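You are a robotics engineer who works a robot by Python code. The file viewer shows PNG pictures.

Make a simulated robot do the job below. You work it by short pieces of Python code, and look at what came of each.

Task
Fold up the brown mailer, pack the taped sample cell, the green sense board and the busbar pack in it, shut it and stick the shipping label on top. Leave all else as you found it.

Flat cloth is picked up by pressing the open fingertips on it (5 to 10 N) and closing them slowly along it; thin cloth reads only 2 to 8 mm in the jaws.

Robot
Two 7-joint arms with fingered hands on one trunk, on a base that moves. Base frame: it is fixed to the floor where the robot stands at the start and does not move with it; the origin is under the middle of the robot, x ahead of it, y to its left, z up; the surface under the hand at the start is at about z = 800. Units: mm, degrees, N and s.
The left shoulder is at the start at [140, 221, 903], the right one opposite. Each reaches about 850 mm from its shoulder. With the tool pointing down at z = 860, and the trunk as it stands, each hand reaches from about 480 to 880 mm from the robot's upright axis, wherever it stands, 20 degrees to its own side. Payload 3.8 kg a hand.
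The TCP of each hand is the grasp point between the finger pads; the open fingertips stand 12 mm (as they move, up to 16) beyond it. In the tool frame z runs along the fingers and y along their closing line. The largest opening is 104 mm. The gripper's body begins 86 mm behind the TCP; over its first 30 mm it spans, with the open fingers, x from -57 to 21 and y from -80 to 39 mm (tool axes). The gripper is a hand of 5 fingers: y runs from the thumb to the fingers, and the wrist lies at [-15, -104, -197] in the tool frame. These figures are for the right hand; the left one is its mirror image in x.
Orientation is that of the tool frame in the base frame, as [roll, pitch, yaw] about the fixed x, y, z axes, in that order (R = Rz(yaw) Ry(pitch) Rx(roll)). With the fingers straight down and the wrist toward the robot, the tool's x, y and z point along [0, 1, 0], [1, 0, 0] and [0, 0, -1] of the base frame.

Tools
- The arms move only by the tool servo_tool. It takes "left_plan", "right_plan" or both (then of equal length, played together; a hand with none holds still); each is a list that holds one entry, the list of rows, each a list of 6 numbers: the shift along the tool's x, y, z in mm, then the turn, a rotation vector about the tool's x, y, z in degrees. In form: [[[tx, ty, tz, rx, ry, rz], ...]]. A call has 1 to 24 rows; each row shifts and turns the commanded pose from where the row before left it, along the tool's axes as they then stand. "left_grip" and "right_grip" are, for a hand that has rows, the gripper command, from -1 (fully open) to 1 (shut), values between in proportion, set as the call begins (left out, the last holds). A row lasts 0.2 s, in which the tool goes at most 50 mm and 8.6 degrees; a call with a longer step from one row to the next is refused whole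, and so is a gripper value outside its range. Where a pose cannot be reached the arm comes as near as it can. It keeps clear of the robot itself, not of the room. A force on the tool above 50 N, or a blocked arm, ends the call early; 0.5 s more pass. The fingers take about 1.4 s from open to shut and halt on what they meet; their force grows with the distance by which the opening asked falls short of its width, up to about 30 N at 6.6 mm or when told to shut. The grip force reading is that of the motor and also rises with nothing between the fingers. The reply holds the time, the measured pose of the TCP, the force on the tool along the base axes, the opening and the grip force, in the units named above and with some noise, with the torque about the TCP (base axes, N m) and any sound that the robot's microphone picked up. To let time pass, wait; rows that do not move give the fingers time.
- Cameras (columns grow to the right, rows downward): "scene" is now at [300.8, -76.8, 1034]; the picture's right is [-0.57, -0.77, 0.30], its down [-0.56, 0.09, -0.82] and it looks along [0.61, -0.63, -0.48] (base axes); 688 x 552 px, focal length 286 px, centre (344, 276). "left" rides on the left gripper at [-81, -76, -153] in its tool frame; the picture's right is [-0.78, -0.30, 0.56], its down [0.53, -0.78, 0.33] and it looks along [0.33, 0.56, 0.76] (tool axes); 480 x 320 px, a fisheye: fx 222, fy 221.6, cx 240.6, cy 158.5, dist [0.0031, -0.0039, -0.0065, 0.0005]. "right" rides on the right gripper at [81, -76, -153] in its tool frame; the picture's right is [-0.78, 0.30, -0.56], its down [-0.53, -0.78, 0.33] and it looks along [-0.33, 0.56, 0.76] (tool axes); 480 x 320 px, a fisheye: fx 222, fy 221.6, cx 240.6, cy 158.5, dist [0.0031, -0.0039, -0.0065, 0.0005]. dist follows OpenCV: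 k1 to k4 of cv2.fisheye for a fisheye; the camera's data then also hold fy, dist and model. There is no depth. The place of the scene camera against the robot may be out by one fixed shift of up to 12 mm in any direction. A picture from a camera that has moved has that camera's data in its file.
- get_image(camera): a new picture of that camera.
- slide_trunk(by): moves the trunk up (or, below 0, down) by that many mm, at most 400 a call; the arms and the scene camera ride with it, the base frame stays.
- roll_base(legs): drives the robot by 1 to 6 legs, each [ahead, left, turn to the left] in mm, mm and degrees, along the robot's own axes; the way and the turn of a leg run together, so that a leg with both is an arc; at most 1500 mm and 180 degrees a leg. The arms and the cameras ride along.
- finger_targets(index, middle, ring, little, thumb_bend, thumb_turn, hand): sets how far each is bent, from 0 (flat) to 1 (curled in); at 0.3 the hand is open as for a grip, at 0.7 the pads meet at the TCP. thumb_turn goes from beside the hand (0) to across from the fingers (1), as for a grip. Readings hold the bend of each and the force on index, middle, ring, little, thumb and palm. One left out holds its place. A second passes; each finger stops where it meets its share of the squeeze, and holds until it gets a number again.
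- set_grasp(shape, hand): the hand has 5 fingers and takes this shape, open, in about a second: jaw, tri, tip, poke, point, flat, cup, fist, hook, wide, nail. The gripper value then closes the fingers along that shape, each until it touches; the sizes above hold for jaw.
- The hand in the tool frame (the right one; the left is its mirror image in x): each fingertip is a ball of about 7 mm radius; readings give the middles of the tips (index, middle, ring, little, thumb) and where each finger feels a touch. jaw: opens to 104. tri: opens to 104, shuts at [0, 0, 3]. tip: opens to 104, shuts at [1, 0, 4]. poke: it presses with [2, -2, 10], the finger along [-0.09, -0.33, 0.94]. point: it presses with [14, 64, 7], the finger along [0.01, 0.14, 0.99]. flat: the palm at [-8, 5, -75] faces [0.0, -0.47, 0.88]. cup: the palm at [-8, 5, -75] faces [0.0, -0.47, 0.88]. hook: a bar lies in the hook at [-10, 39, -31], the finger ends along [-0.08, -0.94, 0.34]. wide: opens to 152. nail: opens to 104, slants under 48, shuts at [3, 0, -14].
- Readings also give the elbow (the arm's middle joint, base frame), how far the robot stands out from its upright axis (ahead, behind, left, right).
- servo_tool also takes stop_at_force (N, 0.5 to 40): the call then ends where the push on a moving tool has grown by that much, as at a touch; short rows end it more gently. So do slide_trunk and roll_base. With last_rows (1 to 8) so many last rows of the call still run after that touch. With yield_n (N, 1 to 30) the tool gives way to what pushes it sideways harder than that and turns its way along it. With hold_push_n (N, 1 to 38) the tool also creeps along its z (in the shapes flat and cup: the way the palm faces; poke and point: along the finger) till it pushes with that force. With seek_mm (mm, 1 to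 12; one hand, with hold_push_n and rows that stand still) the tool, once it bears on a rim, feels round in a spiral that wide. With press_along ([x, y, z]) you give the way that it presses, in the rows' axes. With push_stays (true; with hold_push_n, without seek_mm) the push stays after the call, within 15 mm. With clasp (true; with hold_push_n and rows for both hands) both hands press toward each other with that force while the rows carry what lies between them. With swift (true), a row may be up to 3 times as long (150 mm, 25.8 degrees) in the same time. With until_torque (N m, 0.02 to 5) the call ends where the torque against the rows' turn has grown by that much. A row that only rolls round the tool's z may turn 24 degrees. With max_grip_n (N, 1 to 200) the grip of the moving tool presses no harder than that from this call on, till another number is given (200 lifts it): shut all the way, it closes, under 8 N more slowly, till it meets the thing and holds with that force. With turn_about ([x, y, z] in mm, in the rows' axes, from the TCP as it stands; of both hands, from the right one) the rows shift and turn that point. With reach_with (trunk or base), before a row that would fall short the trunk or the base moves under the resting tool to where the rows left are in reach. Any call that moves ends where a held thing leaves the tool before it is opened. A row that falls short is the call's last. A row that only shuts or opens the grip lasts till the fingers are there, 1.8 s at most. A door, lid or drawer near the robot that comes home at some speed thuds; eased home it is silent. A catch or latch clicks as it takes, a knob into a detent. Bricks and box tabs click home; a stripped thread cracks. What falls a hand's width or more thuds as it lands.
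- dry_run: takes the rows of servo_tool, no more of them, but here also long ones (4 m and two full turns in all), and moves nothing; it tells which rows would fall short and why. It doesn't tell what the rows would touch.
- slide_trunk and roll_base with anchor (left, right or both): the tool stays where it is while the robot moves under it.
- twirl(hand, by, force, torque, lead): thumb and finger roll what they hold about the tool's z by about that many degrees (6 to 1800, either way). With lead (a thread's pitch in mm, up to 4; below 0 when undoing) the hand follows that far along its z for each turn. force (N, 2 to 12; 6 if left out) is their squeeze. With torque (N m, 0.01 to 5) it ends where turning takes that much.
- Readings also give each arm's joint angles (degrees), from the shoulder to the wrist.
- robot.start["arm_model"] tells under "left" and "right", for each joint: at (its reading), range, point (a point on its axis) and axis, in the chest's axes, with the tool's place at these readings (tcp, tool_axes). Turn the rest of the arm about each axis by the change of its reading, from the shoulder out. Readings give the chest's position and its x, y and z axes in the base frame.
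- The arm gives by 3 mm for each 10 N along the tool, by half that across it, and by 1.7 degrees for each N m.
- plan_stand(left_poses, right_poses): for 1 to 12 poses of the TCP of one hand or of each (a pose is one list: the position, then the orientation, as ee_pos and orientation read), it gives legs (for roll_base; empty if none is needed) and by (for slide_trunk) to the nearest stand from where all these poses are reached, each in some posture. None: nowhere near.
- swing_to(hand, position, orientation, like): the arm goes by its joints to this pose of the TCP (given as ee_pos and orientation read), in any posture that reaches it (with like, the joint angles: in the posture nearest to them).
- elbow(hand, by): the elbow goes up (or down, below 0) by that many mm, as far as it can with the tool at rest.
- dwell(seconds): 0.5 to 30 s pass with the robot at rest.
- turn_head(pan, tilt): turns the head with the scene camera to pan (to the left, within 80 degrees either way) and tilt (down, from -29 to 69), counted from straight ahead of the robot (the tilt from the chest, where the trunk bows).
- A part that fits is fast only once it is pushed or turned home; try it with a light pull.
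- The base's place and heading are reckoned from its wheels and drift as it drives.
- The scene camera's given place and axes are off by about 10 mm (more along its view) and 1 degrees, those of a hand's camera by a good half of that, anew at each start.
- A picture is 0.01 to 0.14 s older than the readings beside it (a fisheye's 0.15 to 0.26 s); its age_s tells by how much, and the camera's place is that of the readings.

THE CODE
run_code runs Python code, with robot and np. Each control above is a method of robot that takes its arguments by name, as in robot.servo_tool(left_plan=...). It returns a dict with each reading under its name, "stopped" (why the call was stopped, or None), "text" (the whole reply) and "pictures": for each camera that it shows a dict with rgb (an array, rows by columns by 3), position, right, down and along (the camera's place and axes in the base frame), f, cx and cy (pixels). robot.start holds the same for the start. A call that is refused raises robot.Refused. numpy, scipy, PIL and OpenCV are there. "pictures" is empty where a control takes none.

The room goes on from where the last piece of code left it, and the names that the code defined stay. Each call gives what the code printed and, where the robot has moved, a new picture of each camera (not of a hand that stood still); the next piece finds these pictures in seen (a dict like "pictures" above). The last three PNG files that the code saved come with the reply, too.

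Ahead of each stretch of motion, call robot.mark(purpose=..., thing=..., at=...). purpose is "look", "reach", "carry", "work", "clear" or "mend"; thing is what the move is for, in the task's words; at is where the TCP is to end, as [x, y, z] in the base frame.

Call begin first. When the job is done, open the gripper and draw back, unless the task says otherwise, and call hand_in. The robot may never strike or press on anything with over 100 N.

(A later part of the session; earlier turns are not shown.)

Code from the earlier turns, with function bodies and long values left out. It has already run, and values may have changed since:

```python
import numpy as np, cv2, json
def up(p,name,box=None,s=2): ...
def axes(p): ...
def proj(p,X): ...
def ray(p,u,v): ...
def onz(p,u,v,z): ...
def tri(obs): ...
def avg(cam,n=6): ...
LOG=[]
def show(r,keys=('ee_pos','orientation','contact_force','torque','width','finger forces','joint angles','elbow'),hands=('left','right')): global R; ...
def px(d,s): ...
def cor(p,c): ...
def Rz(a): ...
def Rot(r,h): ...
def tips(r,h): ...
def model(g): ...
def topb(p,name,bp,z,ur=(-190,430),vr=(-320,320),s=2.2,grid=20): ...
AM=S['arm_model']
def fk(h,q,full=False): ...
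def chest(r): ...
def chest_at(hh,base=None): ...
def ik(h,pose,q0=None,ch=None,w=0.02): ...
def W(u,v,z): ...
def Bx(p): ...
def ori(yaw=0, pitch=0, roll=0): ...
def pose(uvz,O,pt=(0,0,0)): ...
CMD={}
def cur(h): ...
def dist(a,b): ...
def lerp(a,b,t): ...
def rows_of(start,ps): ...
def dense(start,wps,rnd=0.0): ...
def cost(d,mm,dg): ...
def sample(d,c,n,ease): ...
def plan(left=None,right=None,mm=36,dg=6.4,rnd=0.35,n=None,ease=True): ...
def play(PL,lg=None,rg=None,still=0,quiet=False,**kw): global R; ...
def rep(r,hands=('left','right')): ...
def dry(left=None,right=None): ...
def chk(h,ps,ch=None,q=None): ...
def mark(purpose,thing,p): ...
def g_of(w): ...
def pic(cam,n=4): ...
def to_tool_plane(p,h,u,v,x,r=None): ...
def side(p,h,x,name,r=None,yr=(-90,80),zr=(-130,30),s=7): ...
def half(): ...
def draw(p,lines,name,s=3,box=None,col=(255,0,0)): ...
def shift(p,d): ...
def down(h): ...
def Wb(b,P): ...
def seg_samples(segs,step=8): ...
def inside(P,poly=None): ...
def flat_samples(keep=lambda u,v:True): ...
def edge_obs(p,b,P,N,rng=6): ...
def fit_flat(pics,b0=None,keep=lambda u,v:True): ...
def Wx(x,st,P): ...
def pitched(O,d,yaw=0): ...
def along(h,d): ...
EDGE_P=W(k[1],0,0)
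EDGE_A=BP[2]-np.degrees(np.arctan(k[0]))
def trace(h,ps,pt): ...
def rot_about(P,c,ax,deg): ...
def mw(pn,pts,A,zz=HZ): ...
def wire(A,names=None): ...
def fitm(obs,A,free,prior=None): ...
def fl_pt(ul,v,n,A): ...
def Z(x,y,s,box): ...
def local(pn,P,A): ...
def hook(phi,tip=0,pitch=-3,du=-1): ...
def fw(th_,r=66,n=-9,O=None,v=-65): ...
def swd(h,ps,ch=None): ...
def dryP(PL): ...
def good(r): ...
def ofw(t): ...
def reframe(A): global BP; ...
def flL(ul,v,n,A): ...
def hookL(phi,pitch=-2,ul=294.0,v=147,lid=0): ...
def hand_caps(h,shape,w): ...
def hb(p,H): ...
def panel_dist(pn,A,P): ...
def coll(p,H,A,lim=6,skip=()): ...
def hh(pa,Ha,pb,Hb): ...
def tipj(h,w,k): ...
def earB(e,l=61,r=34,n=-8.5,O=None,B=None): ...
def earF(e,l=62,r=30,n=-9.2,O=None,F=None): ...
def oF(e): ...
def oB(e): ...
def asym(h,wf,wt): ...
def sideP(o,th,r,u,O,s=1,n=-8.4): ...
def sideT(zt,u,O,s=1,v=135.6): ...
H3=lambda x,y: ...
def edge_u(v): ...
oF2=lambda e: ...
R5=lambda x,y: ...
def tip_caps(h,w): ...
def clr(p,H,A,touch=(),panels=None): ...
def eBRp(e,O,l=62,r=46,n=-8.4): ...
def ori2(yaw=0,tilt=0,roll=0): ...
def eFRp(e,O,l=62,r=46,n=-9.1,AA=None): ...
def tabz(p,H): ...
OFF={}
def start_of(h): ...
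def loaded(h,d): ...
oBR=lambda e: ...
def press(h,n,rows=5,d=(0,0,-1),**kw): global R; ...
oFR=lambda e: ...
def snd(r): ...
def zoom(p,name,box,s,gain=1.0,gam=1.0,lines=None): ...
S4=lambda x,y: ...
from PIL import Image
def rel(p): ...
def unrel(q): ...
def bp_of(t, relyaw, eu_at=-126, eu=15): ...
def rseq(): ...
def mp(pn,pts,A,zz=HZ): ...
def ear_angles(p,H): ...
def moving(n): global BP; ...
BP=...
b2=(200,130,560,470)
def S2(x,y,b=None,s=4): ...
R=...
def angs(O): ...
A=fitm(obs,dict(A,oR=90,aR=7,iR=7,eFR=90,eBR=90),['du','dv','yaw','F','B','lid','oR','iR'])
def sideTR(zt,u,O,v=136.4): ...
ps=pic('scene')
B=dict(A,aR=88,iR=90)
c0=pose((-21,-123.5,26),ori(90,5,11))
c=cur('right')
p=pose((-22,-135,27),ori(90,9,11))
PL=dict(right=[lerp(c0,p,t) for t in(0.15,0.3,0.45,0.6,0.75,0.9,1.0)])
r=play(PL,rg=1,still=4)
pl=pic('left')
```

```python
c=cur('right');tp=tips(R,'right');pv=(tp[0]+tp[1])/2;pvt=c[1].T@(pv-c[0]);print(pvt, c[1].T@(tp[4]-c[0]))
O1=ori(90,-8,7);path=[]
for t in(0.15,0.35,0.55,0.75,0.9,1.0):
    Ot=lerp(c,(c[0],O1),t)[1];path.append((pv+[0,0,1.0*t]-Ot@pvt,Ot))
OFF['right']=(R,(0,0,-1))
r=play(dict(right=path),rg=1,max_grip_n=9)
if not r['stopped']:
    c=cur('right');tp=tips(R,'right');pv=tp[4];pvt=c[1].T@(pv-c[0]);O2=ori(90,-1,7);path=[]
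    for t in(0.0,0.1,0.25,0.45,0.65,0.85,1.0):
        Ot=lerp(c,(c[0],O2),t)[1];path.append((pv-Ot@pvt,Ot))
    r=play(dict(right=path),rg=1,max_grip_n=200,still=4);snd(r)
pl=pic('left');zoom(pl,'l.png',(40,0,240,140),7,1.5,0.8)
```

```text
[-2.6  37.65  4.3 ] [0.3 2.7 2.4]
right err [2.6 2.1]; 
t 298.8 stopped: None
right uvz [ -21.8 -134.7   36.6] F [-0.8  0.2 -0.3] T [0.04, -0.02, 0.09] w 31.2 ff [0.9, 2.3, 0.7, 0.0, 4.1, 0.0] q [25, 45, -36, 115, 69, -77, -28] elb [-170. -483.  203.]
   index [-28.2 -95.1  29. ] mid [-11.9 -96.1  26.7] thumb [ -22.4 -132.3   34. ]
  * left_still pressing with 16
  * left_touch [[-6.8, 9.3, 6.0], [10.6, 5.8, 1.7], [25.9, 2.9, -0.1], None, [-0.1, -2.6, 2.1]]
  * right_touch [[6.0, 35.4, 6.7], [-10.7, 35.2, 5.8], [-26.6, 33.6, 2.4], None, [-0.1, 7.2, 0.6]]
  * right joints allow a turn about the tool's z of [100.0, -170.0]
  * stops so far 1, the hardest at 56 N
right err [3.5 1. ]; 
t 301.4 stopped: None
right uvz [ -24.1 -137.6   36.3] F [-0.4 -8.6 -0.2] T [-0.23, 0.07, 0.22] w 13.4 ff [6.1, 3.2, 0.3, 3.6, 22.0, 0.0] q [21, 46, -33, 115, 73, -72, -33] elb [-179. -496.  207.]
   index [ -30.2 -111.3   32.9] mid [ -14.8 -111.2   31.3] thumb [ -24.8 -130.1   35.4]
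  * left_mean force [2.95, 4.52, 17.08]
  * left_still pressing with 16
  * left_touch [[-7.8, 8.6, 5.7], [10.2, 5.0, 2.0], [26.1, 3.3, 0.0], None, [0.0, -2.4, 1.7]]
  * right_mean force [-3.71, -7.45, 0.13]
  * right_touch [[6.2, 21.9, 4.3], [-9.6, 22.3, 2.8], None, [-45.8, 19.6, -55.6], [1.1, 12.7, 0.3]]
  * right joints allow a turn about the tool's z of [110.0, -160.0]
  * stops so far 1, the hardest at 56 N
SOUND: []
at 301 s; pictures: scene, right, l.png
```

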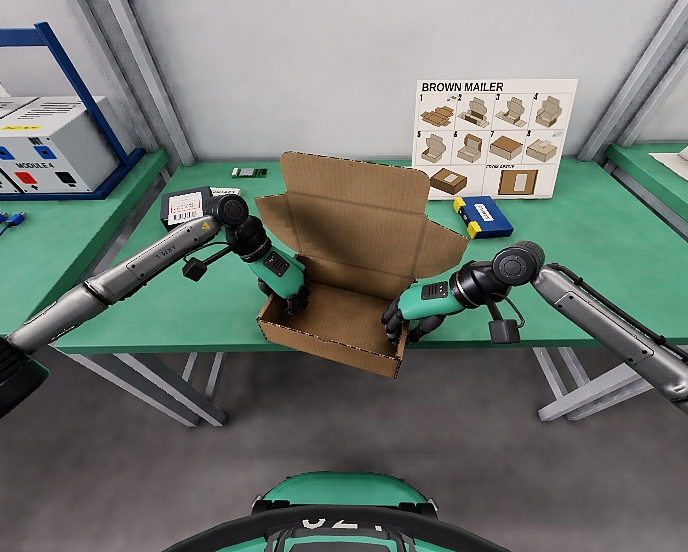

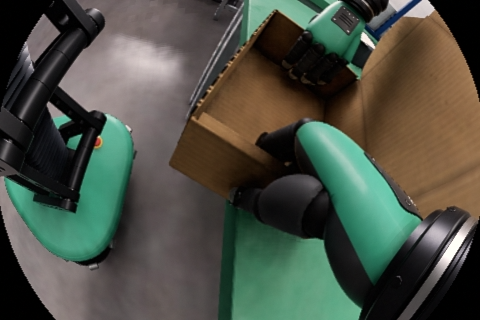

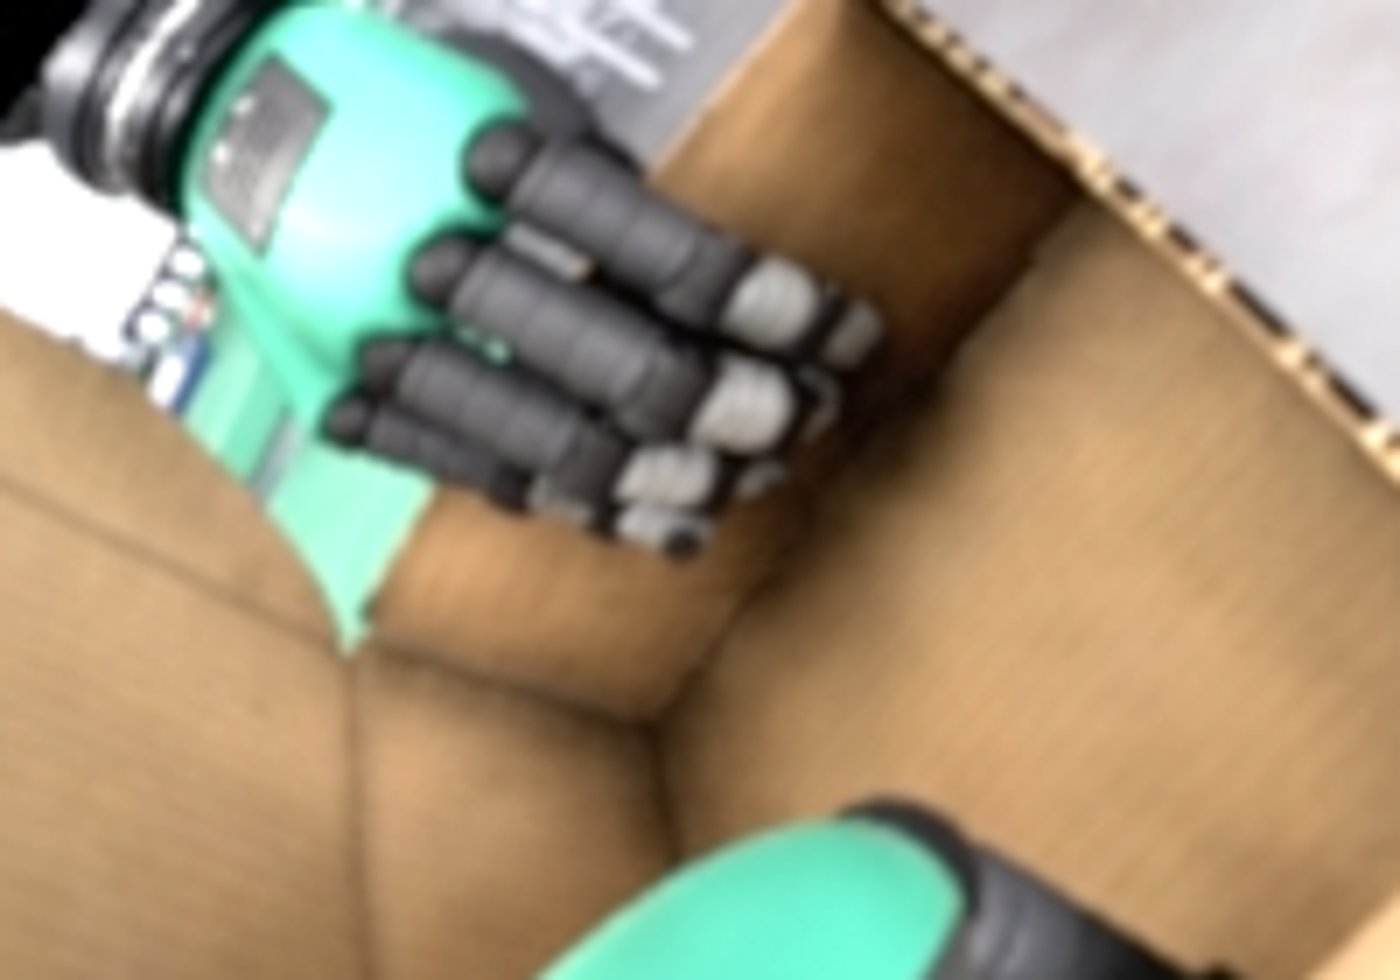

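```python
c=cur('right');pvt=np.array([0,17.,3]);pv=c[0]+c[1]@pvt;O1=ori(90,-9,8)
path=[]
for t in(0.2,0.45,0.7,0.9,1.0):
    Ot=lerp(c,(c[0],O1),t)[1];path.append((pv-Ot@pvt,Ot))
OFF['right']=(R,Rz(BP[2])@np.array([0,2.5,0]))
mark('work','brown mailer',shift(path[-1],(0,0,-12)))
r=play(dict(right=path),rg=1);snd(r)
if not r['stopped']:
    c=cur('right');pv=c[0]+c[1]@pvt;O2=ori(90,-9,13);path=[]
    for t in(0.25,0.5,0.75,1.0):
        Ot=lerp(c,(c[0],O2),t)[1];path.append((pv-Ot@pvt,Ot))
    r=play(dict(right=path),rg=1,max_grip_n=8,still=7,hold_push_n=24,press_along=[float(v) for v in O2.T@[0,0,-1]]);snd(r);rep(r,['left'])
pl=pic('left');zoom(pl,'l.png',(40,0,240,140),7,1.5,0.8)
```

```text
right err [3.4 0.6]; 
t 303.0 stopped: None
right uvz [ -20.6 -138.    38.6] F [ 0.5 -4.  -0.3] T [0.03, -0.03, 0.06] w 14.5 ff [8.0, 5.9, 1.3, 0.1, 19.3, 0.1] q [26, 44, -37, 114, 69, -79, -28] elb [-165. -482.  203.]
   index [ -27.  -110.    33.2] mid [ -10.3 -110.5   30.6] thumb [ -21.6 -129.9   37.2]
  * left_still pressing with 16
  * left_touch [[-6.6, 8.8, 5.2], [9.8, 5.8, 1.7], [26.2, 3.6, -0.8], None, [0.5, -3.3, 1.6]]
  * right_touch [[6.0, 23.2, 3.1], [-11.6, 23.1, 4.0], [-26.6, 21.5, 0.4], None, [1.0, 13.2, 0.5]]
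  * right joints allow a turn about the tool's z of [100.0, -160.0]
  * stops so far 1, the hardest at 56 N
SOUND: []
right err [22.1  1.6]; 
t 305.4 stopped: None
right uvz [ -19.2 -134.8   16.8] F [-3.1 -4.4 24.8] T [0.33, -0.6, 0.14] w 16.0 ff [0.0, 8.5, 12.5, 0.0, 6.8, 0.1] q [27, 42, -38, 107, 72, -79, -32] elb [-164. -470.  197.]
   index [ -27.9 -104.7   10. ] mid [ -10.6 -108.     9.6] thumb [ -21.2 -133.    15.5]
  * left_mean force [4.69, 2.54, 15.23]
  * left_still pressing with 16
  * left_touch [[-7.1, 9.1, 4.5], [10.3, 4.8, 2.6], [26.4, 3.1, 0.5], None, [-0.1, -2.8, 2.4]]
  * right_mean force [-3.97, -3.12, 17.81]
  * right_touch [None, [-14.4, 25.5, 8.6], [-29.9, 24.3, 6.1], None, [0.5, 9.0, 0.5]]
  * right joints allow a turn about the tool's z of [130.0, -150.0]
  * heard click, click
  * stops so far 1, the hardest at 56 N
SOUND: ['heard: click, click']

t 305.4 stopped: None
left uvz [ -7.8 126.1  15.1] F [ 3.4  4.  15.4] T [-0.03, 0.23, 0.05] w 9.0 ff [31.7, 4.0, 0.9, 0.0, 28.3, 0.1] q [47, 35, -51, 87, -101, 85, 102] elb [-301.  293.  228.]
   index [-14.6 116.8  11.4] mid [  1.4 114.8  13. ] thumb [ -6.8 133.5  14.2]
  * left_mean force [4.69, 2.54, 15.23]
  * left_still pressing with 16
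  * left_touch [[-7.1, 9.1, 4.5], [10.3, 4.8, 2.6], [26.4, 3.1, 0.5], None, [-0.1, -2.8, 2.4]]
  * right_mean force [-3.97, -3.12, 17.81]
  * right_touch [None, [-14.4, 25.5, 8.6], [-29.9, 24.3, 6.1], None, [0.5, 9.0, 0.5]]
  * right joints allow a turn about the tool's z of [130.0, -150.0]
  * heard click, click
  * stops so far 1, the hardest at 56 N
at 305 s; pictures: scene, right, l.png
```

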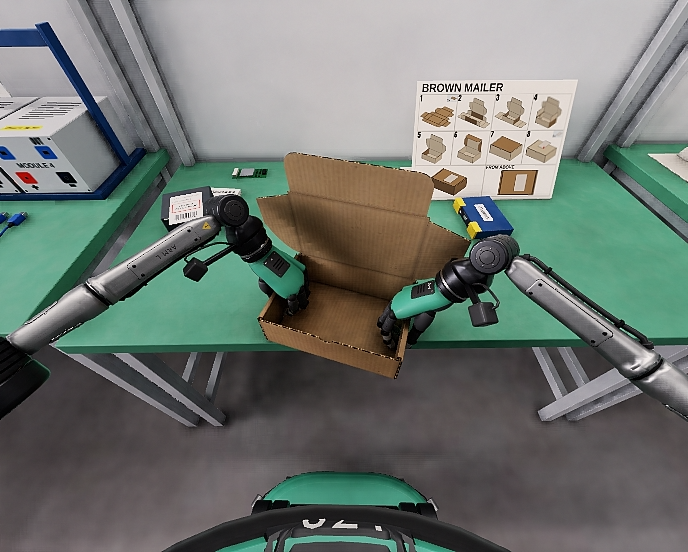

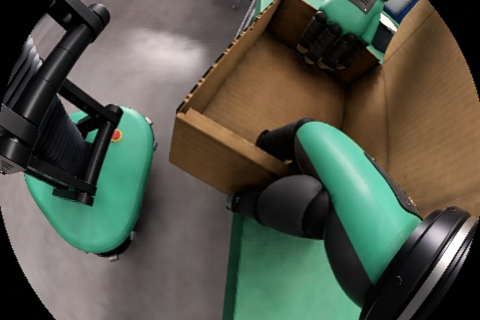

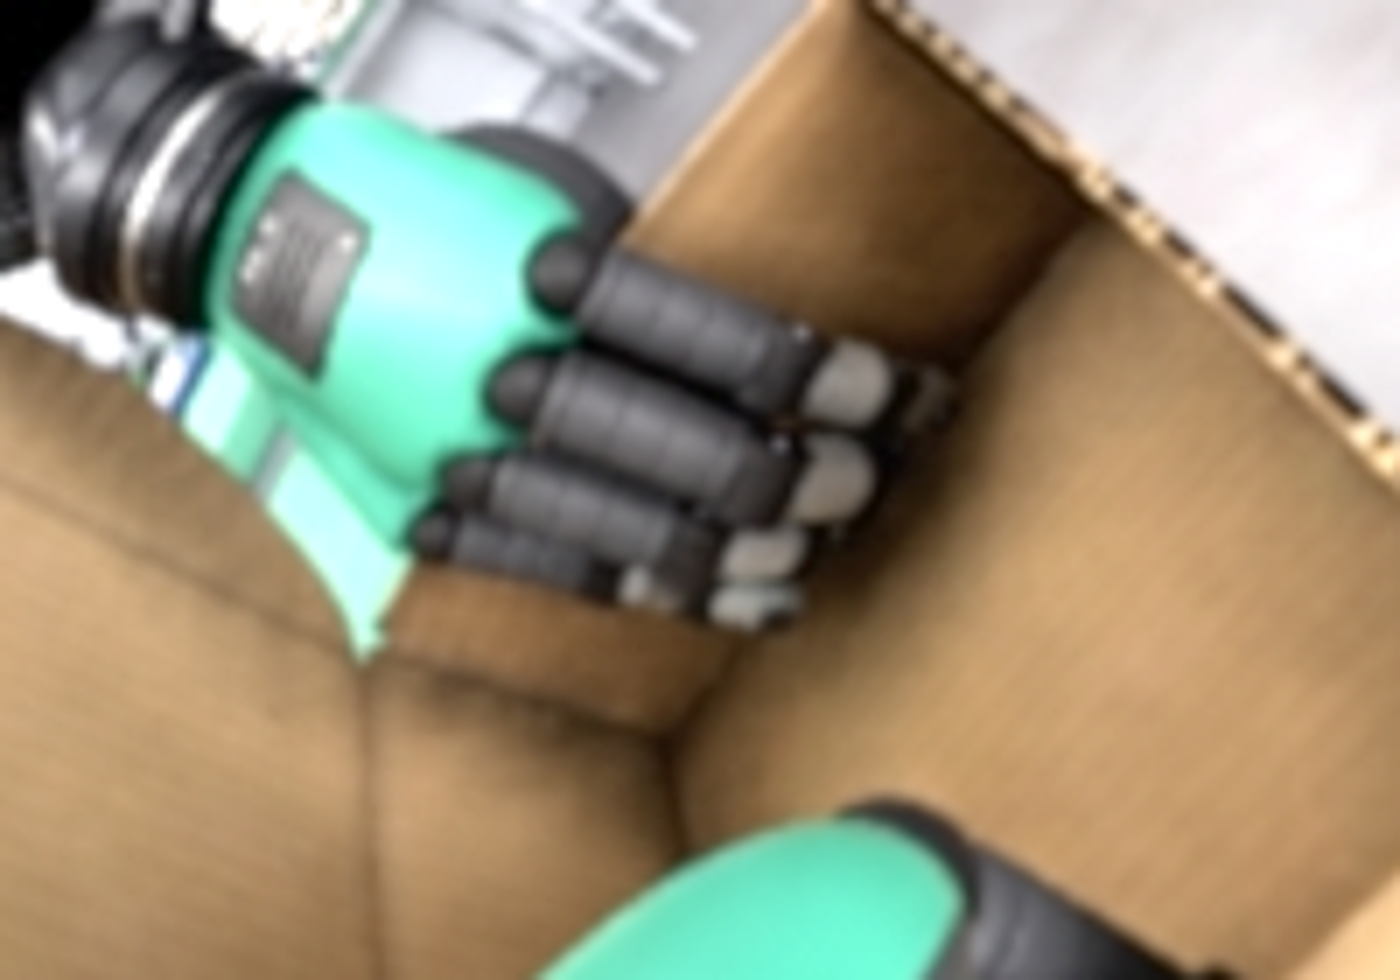

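```python
print(R['text'][:2500])
ps=pic('scene',8)
zoom(ps,'z1.png',(440,185,530,250),14);zoom(ps,'z2.png',(150,155,280,240),11)
pl=pic('left');pr=pic('right')
Image.fromarray(np.concatenate([cv2.resize(pl['rgb'],None,fx=2,fy=2,interpolation=cv2.INTER_CUBIC),cv2.resize(pr['rgb'],None,fx=2,fy=2,interpolation=cv2.INTER_CUBIC)],0)).save('h.png')
print(ps['position'])
```

```text
clock: 305.4
left_ee_pos: [288.1, -369.8, 815.1]
left_orientation: [-170.8, -1.7, -33.8]
left_contact_force: [4.8, 2.1, 15.4]
left_mean force: [4.69, 2.54, 15.23]
left_still pressing with: 16
left_torque: [-0.03, 0.23, 0.05]
left_width: 9.0
left_gripper_force: 29.7
left_shape: jaw
left_bend: [0.7, 0.7, 0.7, 0.68, 0.7, 1.0]
left_finger forces: [31.7, 4.0, 0.9, 0.0, 28.3, 0.1]
left_fingertips: [[-5.5, 10.6, 1.9], [10.7, 10.0, 0.8], [26.8, 9.3, -1.1], [42.8, 11.0, -11.6], [-0.1, -7.3, 2.1]]
left_touch: [[-7.1, 9.1, 4.5], [10.3, 4.8, 2.6], [26.4, 3.1, 0.5], -, [-0.1, -2.8, 2.4]]
left_joint angles: [46.8, 35.4, -51.2, 86.8, -100.7, 85.1, 102.0]
left_elbow: [94.5, -93.3, 1028.3]
right_ee_pos: [166.1, -600.7, 816.8]
right_orientation: [-172.3, -12.1, 154.9]
right_contact_force: [-4.7, -2.6, 24.8]
right_mean force: [-3.97, -3.12, 17.81]
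right_torque: [0.33, -0.6, 0.14]
right_width: 16.0
right_gripper_force: 8.0
right_shape: jaw
right_bend: [0.52, 0.56, 0.57, 0.45, 0.33, 1.0]
right_finger forces: [0.0, 8.5, 12.5, 0.0, 6.8, 0.1]
right_fingertips: [[6.9, 31.0, 4.3], [-10.1, 27.3, 1.6], [-26.3, 24.9, -1.5], [-41.5, 40.3, -12.3], [1.7, 2.0, 1.4]]
right_touch: [-, [-14.4, 25.5, 8.6], [-29.9, 24.3, 6.1], -, [0.5, 9.0, 0.5]]
right_joint angles: [26.9, 41.6, -37.9, 107.3, 72.1, -79.1, -32.3]
right_elbow: [-107.8, -841.8, 996.8]
right joints allow a turn about the tool's z of: [130.0, -150.0]
trunk travel left (down, up): [-277.0, 179.0]
robot x, y, heading: [-181.2, -426.4, -9.3]
stands out: [546.0, 359.0, 452.0, 481.0]
chest position: [-188.3, -422.4, 1205.3]
chest axes: [[0.9827, -0.1652, -0.0832], [0.1657, 0.9862, 0.0], [0.0821, -0.0137, 0.9965]]
head pan, tilt: [0.1, 45.1]
heard: click, click
stops so far: 1, the hardest at 56 N
[ -62.02 -445.27 1305.96]
at 305 s; pictures: z1.png, z2.png, h.png
```

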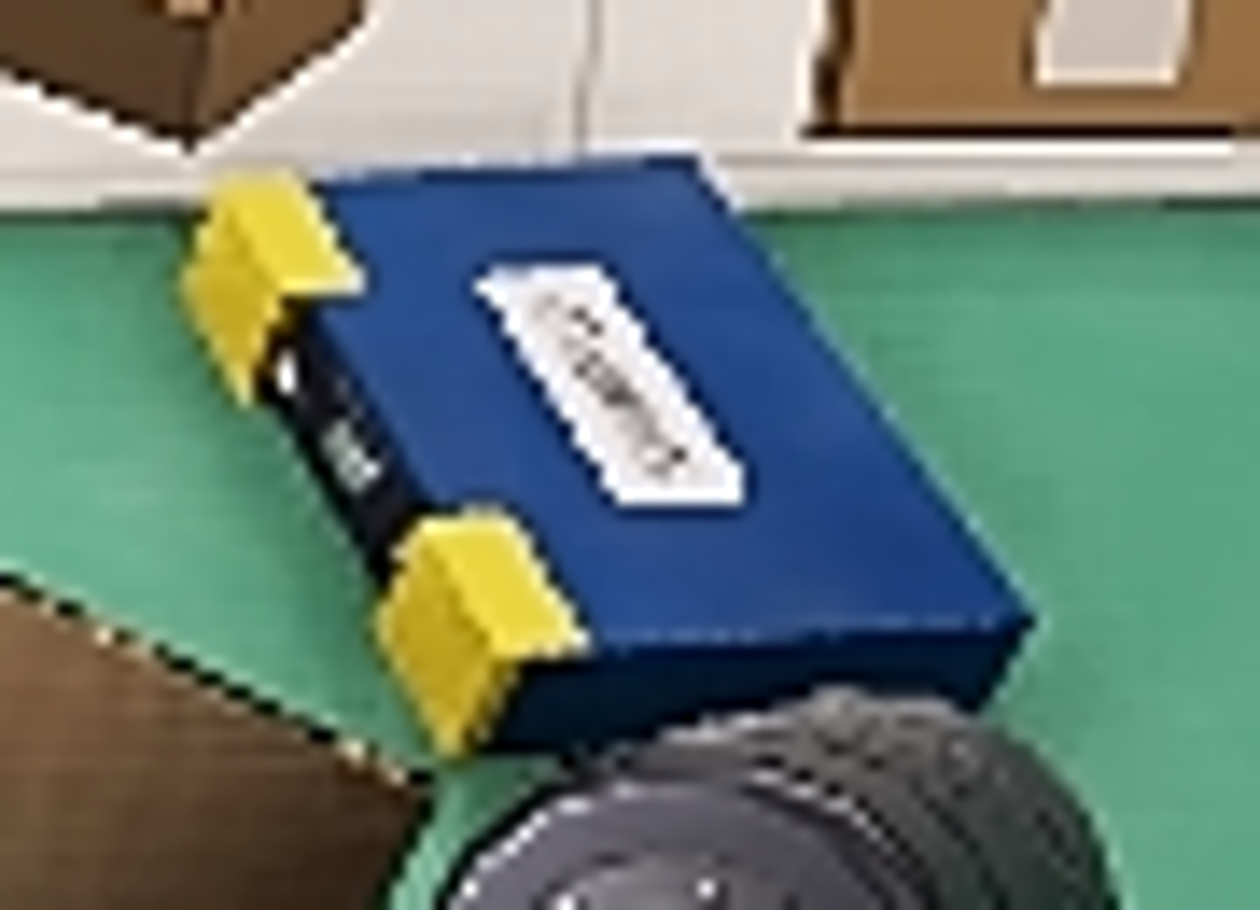

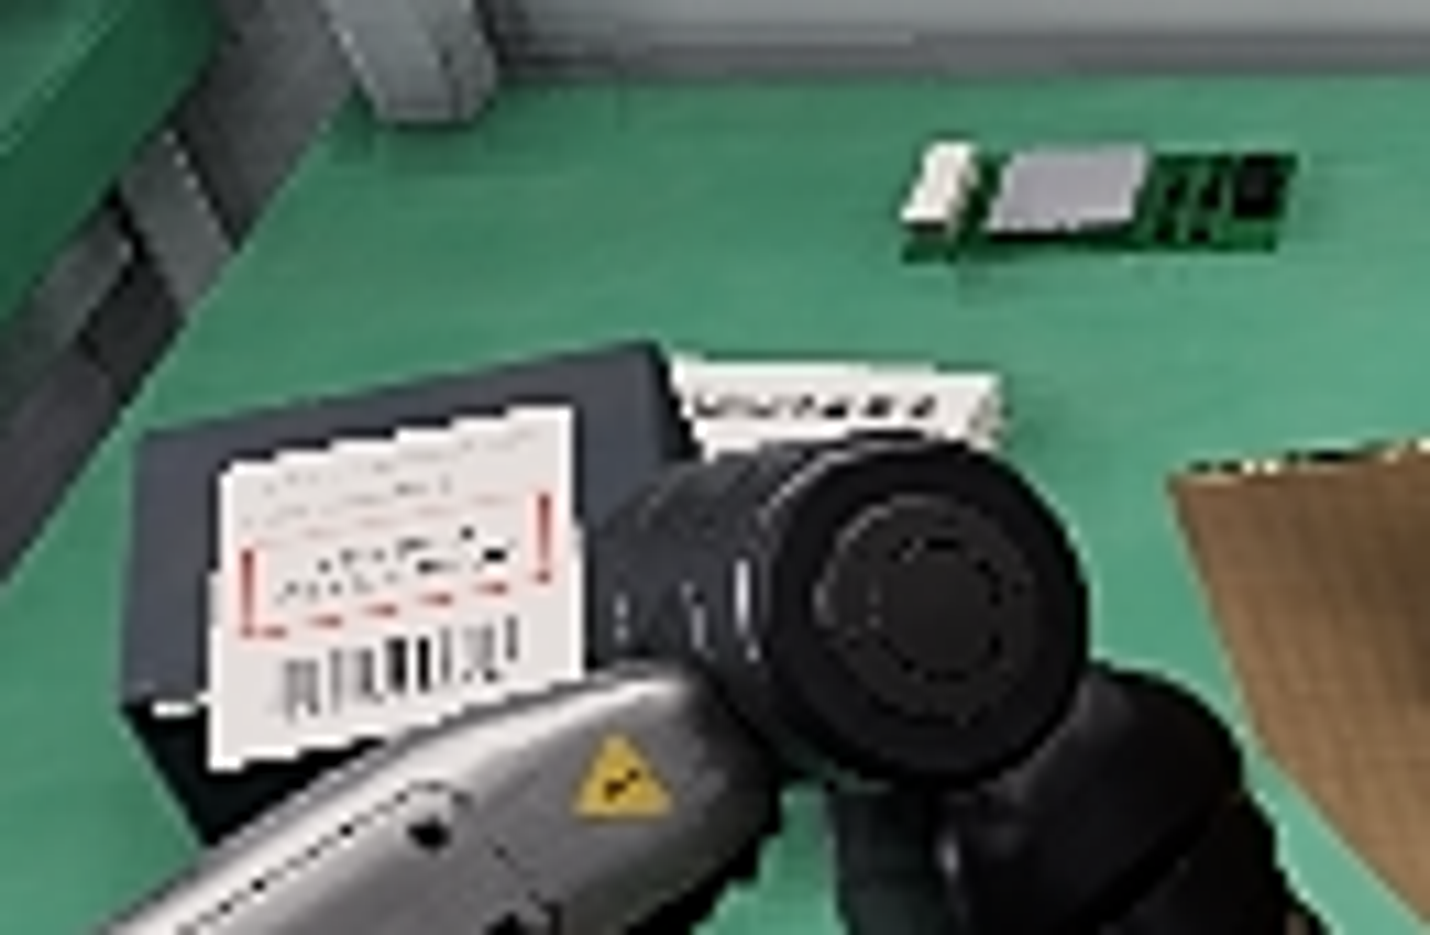

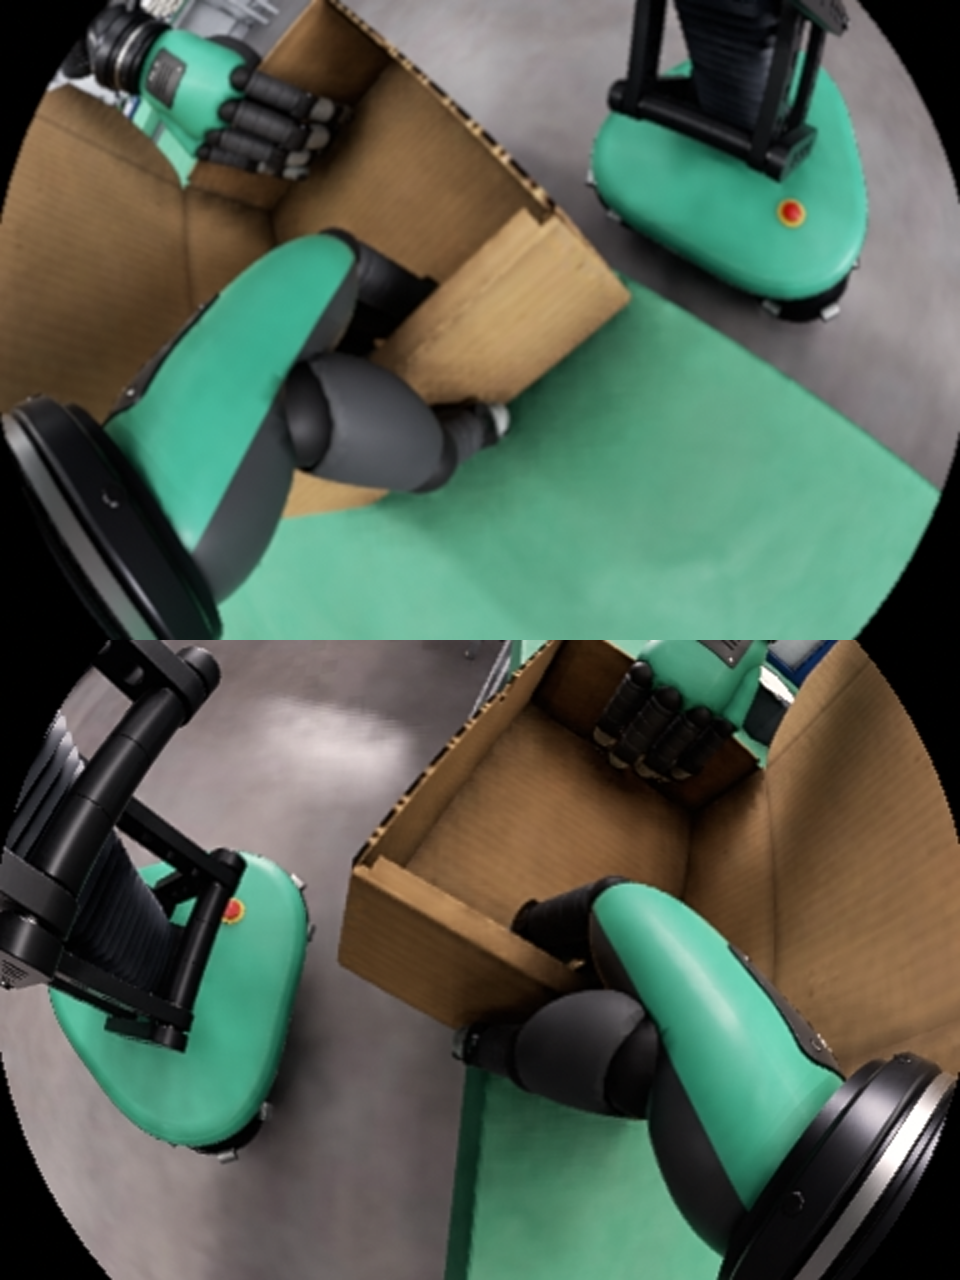

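```python
def Tb(p): return Rz(EDGE_A).T@(np.array(p,float)-EDGE_P)
def Wt(d,t,z): return Rz(EDGE_A)@np.array([d,t,z],float)+EDGE_P
def Rb(p):
    b=R['robot x, y, heading'];return Rz(b[2]).T@(np.array(p,float)-[b[0],b[1],0])
for a,b in[((618,95),(172,395)),((775,160),(228,222)),((790,212),(232,270))]:
    X,e=tri([(pl,a[0]/2,a[1]/2),(pr,b[0]/2,b[1]/2)]);print(Rb(X).round(),e)
for px in[(195,28),(20,290)]:
    o=Rb(pr['position']);d=Rb(pr['position']+ray(pr,px[0]/2,px[1]/2))-o
    print([ (o+d*(y-o[1])/d[1]).round() for y in((90,110) if px[0]>100 else(-90,-110))])
print('base front',[Rb(onz(ps,344,472,z)).round() for z in(150,200,250)])
Z1=lambda x,y:((x+.5)/14-.5+440,(y+.5)/14-.5+185);Z2=lambda x,y:((x+.5)/11-.5+150,(y+.5)/11-.5+155)
print('cell',[Tb(onz(ps,*Z1(*q),827)).round() for q in[(695,157),(1033,622),(500,660),(215,180)]],Tb(onz(ps,*Z1(455,760),800)).round())
print('board',[Tb(onz(ps,*Z2(*q),801.6)).round() for q in[(900,262),(1278,250),(1300,153)]])
print('label',[Tb(onz(ps,*Z2(*q),870)).round() for q in[(222,466),(575,405),(207,772)]],'disp',[Tb(onz(ps,*Z2(*q),870)).round() for q in[(135,437),(655,342),(120,705)]])
print('busbar',[Tb(onz(ps,*Z2(*q),820)).round() for q in[(672,358),(1000,375)]])
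print('base',Tb(np.r_[R['robot x, y, heading'][:2],800]),'box',Tb(W(0,0,0)),BP[2]-EDGE_A)
for hh_ in(0,40,80,120,160):
    c,C=chest_at(hh_,(0,0,0));print(hh_,(c+C@np.array(AM['left']['point'][1])).round())
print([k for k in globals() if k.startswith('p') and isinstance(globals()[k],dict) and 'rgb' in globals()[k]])
```

```text
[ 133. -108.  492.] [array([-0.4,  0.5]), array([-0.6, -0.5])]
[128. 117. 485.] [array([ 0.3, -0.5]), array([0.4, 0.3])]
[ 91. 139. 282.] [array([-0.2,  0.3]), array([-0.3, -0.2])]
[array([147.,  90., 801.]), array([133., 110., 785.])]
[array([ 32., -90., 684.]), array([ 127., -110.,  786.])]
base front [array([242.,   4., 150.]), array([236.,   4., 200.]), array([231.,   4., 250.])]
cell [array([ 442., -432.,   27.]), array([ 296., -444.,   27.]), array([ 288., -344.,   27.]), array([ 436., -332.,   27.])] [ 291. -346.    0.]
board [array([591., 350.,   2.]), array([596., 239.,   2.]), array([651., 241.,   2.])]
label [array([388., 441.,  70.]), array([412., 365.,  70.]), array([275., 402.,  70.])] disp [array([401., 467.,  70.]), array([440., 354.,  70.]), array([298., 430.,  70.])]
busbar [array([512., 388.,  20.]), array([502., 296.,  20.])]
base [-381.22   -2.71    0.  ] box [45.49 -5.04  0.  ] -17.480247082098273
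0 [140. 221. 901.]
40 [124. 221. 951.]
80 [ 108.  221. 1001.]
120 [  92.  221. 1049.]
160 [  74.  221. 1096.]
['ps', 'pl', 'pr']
at 305 s; pictures: none, as the robot has not moved
```

```python
cand=[]
for i,r_ in enumerate(LOG):
    for cam,p in (r_.get('pictures') or {}).items():
        if cam=='scene' or 'chest position' not in r_: continue
        c,C=chest(r_);X=c+C@np.array([100,0,-80.]);d=X-np.array(p['position']);ang=np.degrees(np.arccos(d@np.array(p['along'])/np.linalg.norm(d)))
        if ang<62:
            uv=proj(p,X);cand.append((i,cam,round(ang),uv.round(),(C.T@(np.array(p['position'])-c)).round()))
print(len(LOG),cand)
o=np.array(ps['position']);c,C=chest(R);print('cam in chest',(C.T@(o-c)).round())
for y in(503,520,545):
    d=C.T@ray(ps,344,y);oo=C.T@(o-c);print(y,[(oo+d*(z-oo[2])/d[2]).round() for z in(0,-50,-100,-200)])
# right camera's earlier view of the linkage
best=sorted([(np.degrees(np.arccos((lambda d:d@np.array(p['along'])/np.linalg.norm(d))(chest(r_)[0]+chest(r_)[1]@np.array([100,0,-250.])-np.array(p['position'])))),i,cam) for i,r_ in enumerate(LOG) for cam,p in (r_.get('pictures') or {}).items() if cam!='scene'])[:6];print(best)
ims=[cv2.resize(LOG[i]['pictures'][cam]['rgb'],None,fx=1.5,fy=1.5) for _,i,cam in best]
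Image.fromarray(np.concatenate([np.concatenate(ims[0:2],1),np.concatenate(ims[2:4],1),np.concatenate(ims[4:6],1)],0)).save('h.png')
```

```text
88 []
cam in chest [119.  -2. 111.]
503 [array([133.,  -1.,   0.]), array([139.,  -1., -50.]), array([ 144.,   -1., -100.]), array([ 156.,   -1., -200.])]
520 [array([129.,  -1.,   0.]), array([133.,  -1., -50.]), array([ 137.,   -1., -100.]), array([ 145.,   -1., -200.])]
545 [array([123.,  -2.,   0.]), array([125.,  -1., -50.]), array([ 127.,   -1., -100.]), array([ 130.,   -1., -200.])]
[]
Traceback (most recent call last):
  File "code136", line 16, in <module>
    Image.fromarray(np.concatenate([np.concatenate(ims[0:2],1),np.concatenate(ims[2:4],1),np.concatenate(ims[4:6],1)],0)).save('h.png')
                                    ~~~~~~~~~~~~~~^^^^^^^^^^^^
ValueError: need at least one array to concatenate
at 305 s; pictures: none, as the robot has not moved
```

```python
A.update(oR=90,aR=90,iR=90,oL=90,aL=90,iL=90,eFR=90,eBR=90,eFL=90,eBL=90)
BP0=BP.copy();b=R['robot x, y, heading']
BP1=np.r_[(Rz(b[2])@np.array([507,10,0.]))[:2]+b[:2],b[2]+3];print(BP1,Tb(np.r_[BP1[:2],800]))
Lr=rel(cur('left'));Rr=rel(cur('right'))
OFF['left']=(R,(0,0,-4.5));OFF['right']=(R,(0,0,-7.5))
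Ls=[];Rs=[]
for i,(s,zl,zr) in enumerate([(0,-1.5,-3),(0,1.5,1.5),(0.03,4,4.5),(0.1,6,6.5),(0.2,6,6.5),(0.33,6,6.5),(0.47,6,6.5),(0.61,6,6.5),(0.75,6,6.5),(0.87,6,6.5),(0.96,6,6.5),(1,6,6.5)]):
    BP=BP0+(BP1-BP0)*s;Ls.append(shift(unrel(Lr),(0,0,zl)));Rs.append(shift(unrel(Rr),(0,0,zr)))
BP=BP0.copy();PL=dict(left=Ls,right=Rs)
if dryP(PL):
    mark('carry','brown mailer',Ls[-1])
    r=play(PL,lg=1,rg=1,max_grip_n=12);snd(r)
    if not r['stopped']: BP=BP1.copy()
    ps=pic('scene');draw(ps,wire(dict(A,dz=6)),'w.png',4,(170,80,530,420))
```

```text
[ 320.75 -498.46   -6.3 ] [125.87  -5.44   0.  ]
12 rows; every row is in reach
left shoulder-wrist 491 505; right shoulder-wrist 417 556; 
left err [5.1 0.4]; right err [2.7 1.2]; 
t 308.4 stopped: None
left uvz [ 27.9 142.2  16.3] F [-1.6  3.6  0.3] T [-0.03, 0.06, 0.02] w 9.6 ff [7.8, 0.3, 0.1, 0.0, 9.9, 0.0] q [47, 34, -49, 83, -104, 79, 117] elb [-295.  293.  229.]
   index [ 25.5 130.   11.7] mid [ 41.3 132.5  13.4] thumb [ 25.  149.6  14.3]
right uvz [ 102.4 -111.4   21.1] F [-0.4 -4.8  6.4] T [0.1, -0.13, 0.06] w 14.2 ff [0.7, 2.6, 5.0, 0.0, 6.4, 0.0] q [52, 23, -44, 64, 76, -93, -64] elb [ -77. -356.  230.]
   index [ 85.7 -86.5  14.1] mid [102.1 -82.6  11.1] thumb [  99.2 -105.3   19.3]
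  * left_touch [[-7.1, 9.4, 5.2], None, None, None, [-0.4, -2.6, 1.2]]
  * right_touch [[6.5, 22.7, 5.3], [-12.9, 24.7, 8.0], [-29.6, 25.2, 5.7], None, [0.9, 11.4, 0.3]]
  * left joints allow a turn about the tool's z of [310.0, -60.0]
  * right joints allow a turn about the tool's z of [170.0, -40.0]
  * stops so far 1, the hardest at 56 N
SOUND: []
at 308 s; pictures: scene, right, left, w.png
```

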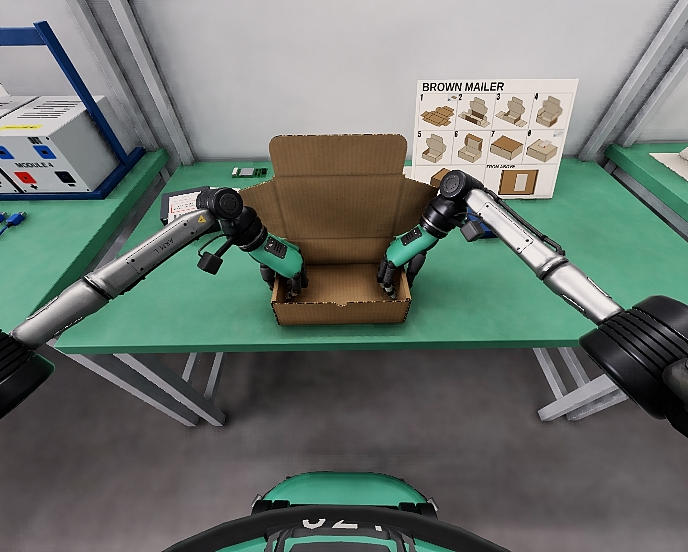

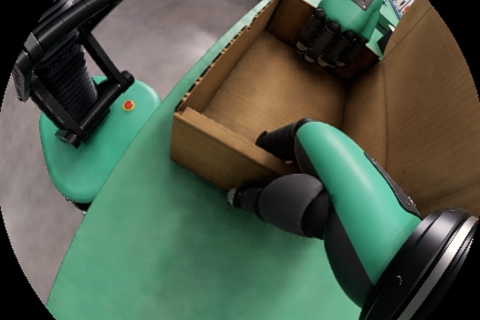

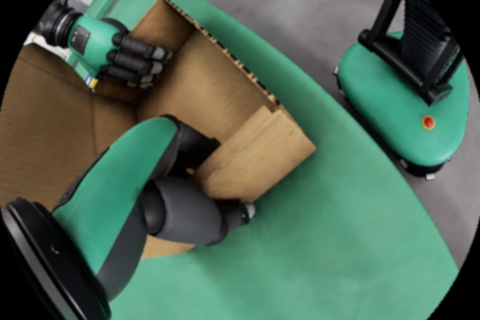

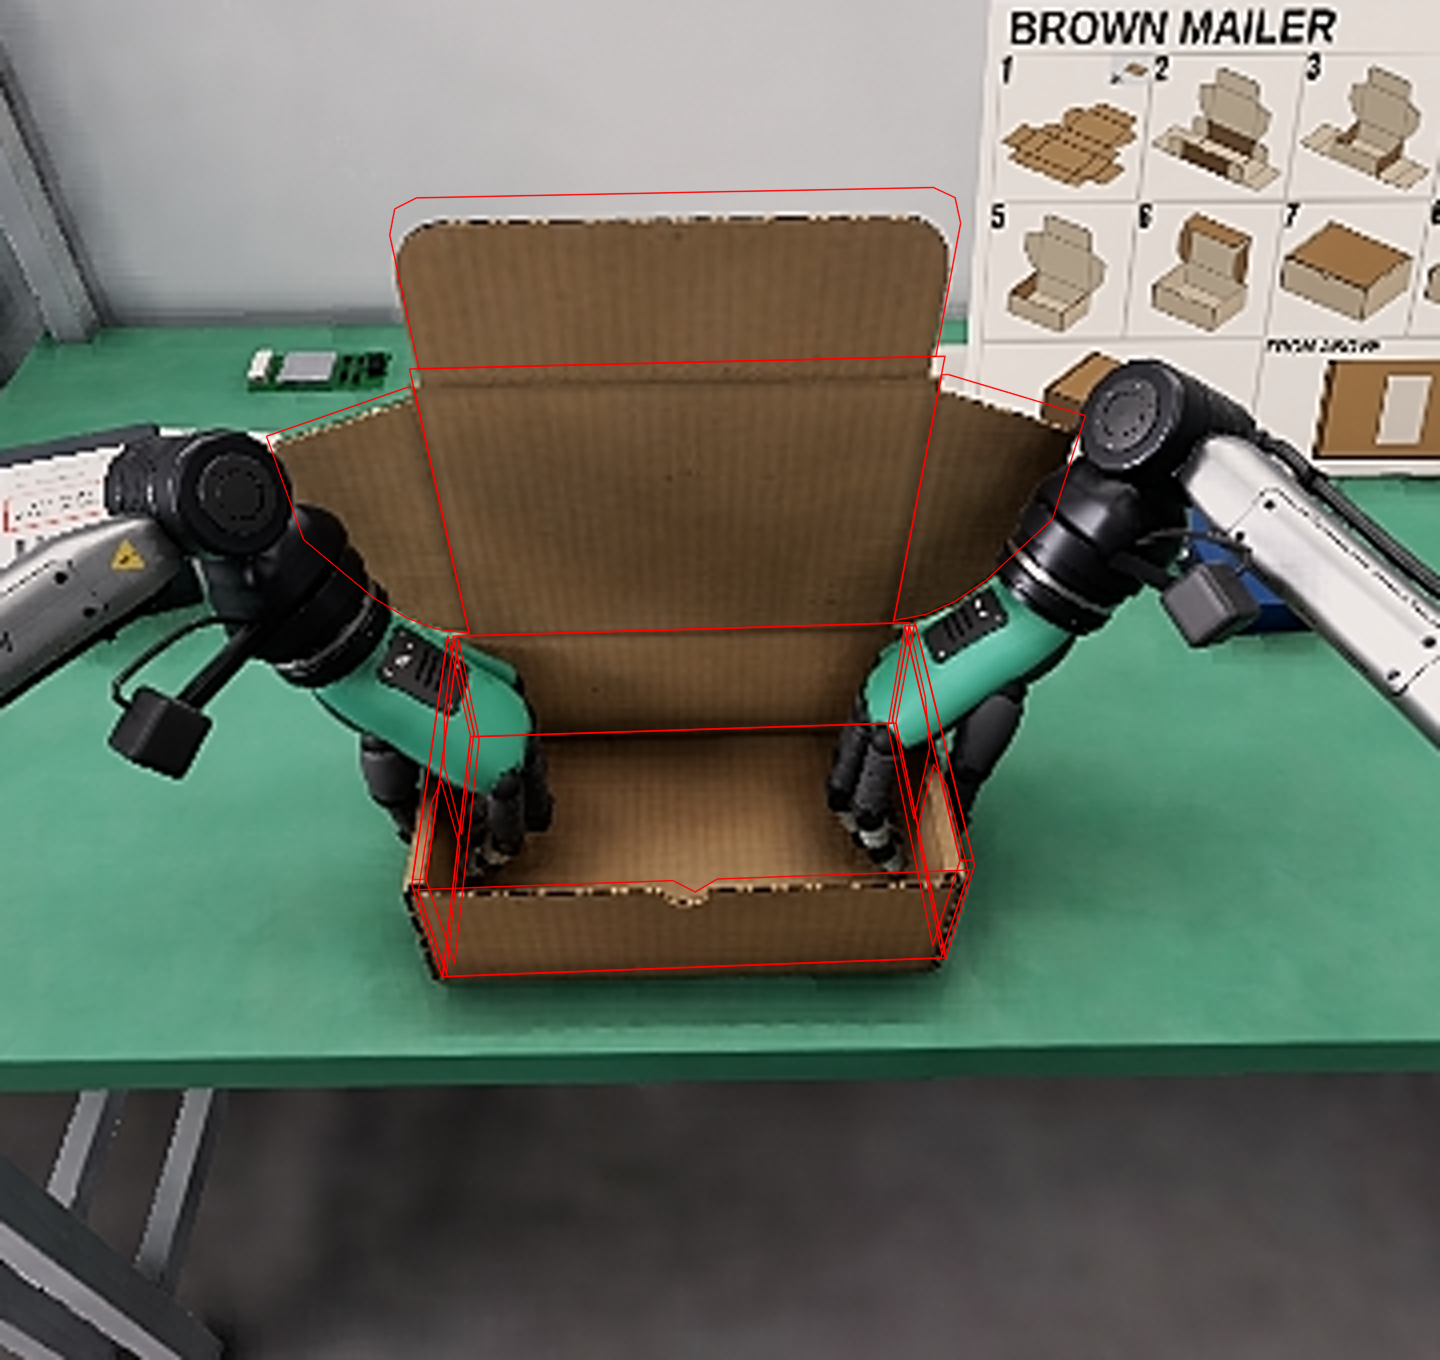

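```python
Lr=rel(cur('left'));Rr=rel(cur('right'))
PL=dict(left=[shift(cur('left'),(0,0,z)) for z in(3.5,7)],right=[shift(cur('right'),(0,0,z)) for z in(2.5,6.5)])
b0=np.array(R['robot x, y, heading']);tb=np.r_[Wt(-222,30,0)[:2],EDGE_A-6]
dth=tb[2]-b0[2];dv=Rz(b0[2]+dth/2).T@np.r_[tb[:2]-b0[:2],0];print(dv,dth)
fin=Rz(tb[2])@Rz(b0[2]).T@(cur('left')[0]-np.r_[b0[:2],0])+np.r_[tb[:2],0]
mark('carry','brown mailer',fin)
r=play(PL)
if not r['stopped']:
    R=robot.roll_base(legs=[[float(dv[0]),float(dv[1]),float(dth)]]);LOG.append(R);CMD.clear()
    b1=np.array(R['robot x, y, heading']);print(b1,Tb(np.r_[b1[:2],800]),b1[2]-EDGE_A)
    BP=np.r_[(Rz(b1[2]-b0[2])@np.r_[BP[:2]-b0[:2],0])[:2]+b1[:2],BP[2]+b1[2]-b0[2]];rep(R);snd(R)
    ps=pic('scene');E=[[Wt(0,-900,0),Wt(0,0,0),Wt(0,500,0)]];draw(ps,wire(dict(A,dz=6))+E,'w.png',2)
```

```text
[156.76  42.97   0.  ] -4.560936872772004
left err [1.8 0.2]; right err [3.6 0.2]; 
t 309.3 stopped: None
left uvz [ -9.  126.9  23.3] F [ 1.   3.1 -0.3] T [0.0, 0.05, 0.03] w 9.5 ff [8.4, 0.3, 0.2, 0.0, 9.8, 0.1] q [48, 35, -49, 84, -104, 80, 117] elb [-263.  375.  229.]
   index [-15.4 116.2  18.7] mid [  0.3 113.4  20.4] thumb [ -9.4 134.9  21.3]
right uvz [ -18.2 -136.8   24.5] F [ 0.2 -3.3  0.9] T [-0.01, -0.03, 0.02] w 14.0 ff [1.1, 0.8, 0.9, 0.0, 5.7, 0.0] q [52, 23, -44, 65, 76, -93, -64] elb [-272. -311.  231.]
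   index [ -25.7 -107.7   17.4] mid [  -9.2 -107.7   15.4] thumb [ -19.1 -130.    22.7]
  * left_touch [[-8.0, 8.8, 5.8], None, None, None, [-0.3, -2.1, 1.2]]
  * right_touch [[5.5, 23.2, 4.8], [-10.8, 21.7, 3.8], [-30.0, 26.9, 6.5], None, [0.1, 12.5, 0.4]]
  * left joints allow a turn about the tool's z of [310.0, -60.0]
  * right joints allow a turn about the tool's z of [140.0, -40.0]
  * stops so far 1, the hardest at 56 N
[  -9.8 -412.8  -14.1] [-213.29   34.21    0.  ] -6.239063127227995

t 311.4 stopped: None
left uvz [-10.7 121.1  22.9] F [ 0.3  3.2 -0.5] T [0.0, 0.04, 0.03] w 9.5 ff [8.8, 0.2, 0.0, 0.1, 9.6, 0.0] q [48, 35, -49, 84, -104, 80, 117] elb [-264.  371.  231.]
   index [-17.  110.4  18.3] mid [ -1.2 107.6  19.9] thumb [-11.1 129.1  20.9]
right uvz [ -22.  -141.    25.1] F [-0.1 -3.3 -0.8] T [0.0, -0.02, -0.02] w 14.1 ff [1.0, 0.7, 0.5, 0.0, 4.8, 0.1] q [52, 23, -44, 65, 76, -93, -64] elb [-272. -315.  233.]
   index [ -29.6 -113.7   18.8] mid [ -12.4 -113.4   15. ] thumb [ -22.2 -134.4   22.6]
  * left_touch [[-7.5, 9.7, 6.5], None, None, None, [0.3, -1.8, 1.9]]
  * right_touch [[5.5, 22.2, 4.9], [-10.5, 22.5, 3.8], [-31.4, 28.1, 8.6], None, [-0.2, 12.1, -0.1]]
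  * stops so far 1, the hardest at 56 N
SOUND: []
at 311 s; pictures: scene, right, left, w.png
```

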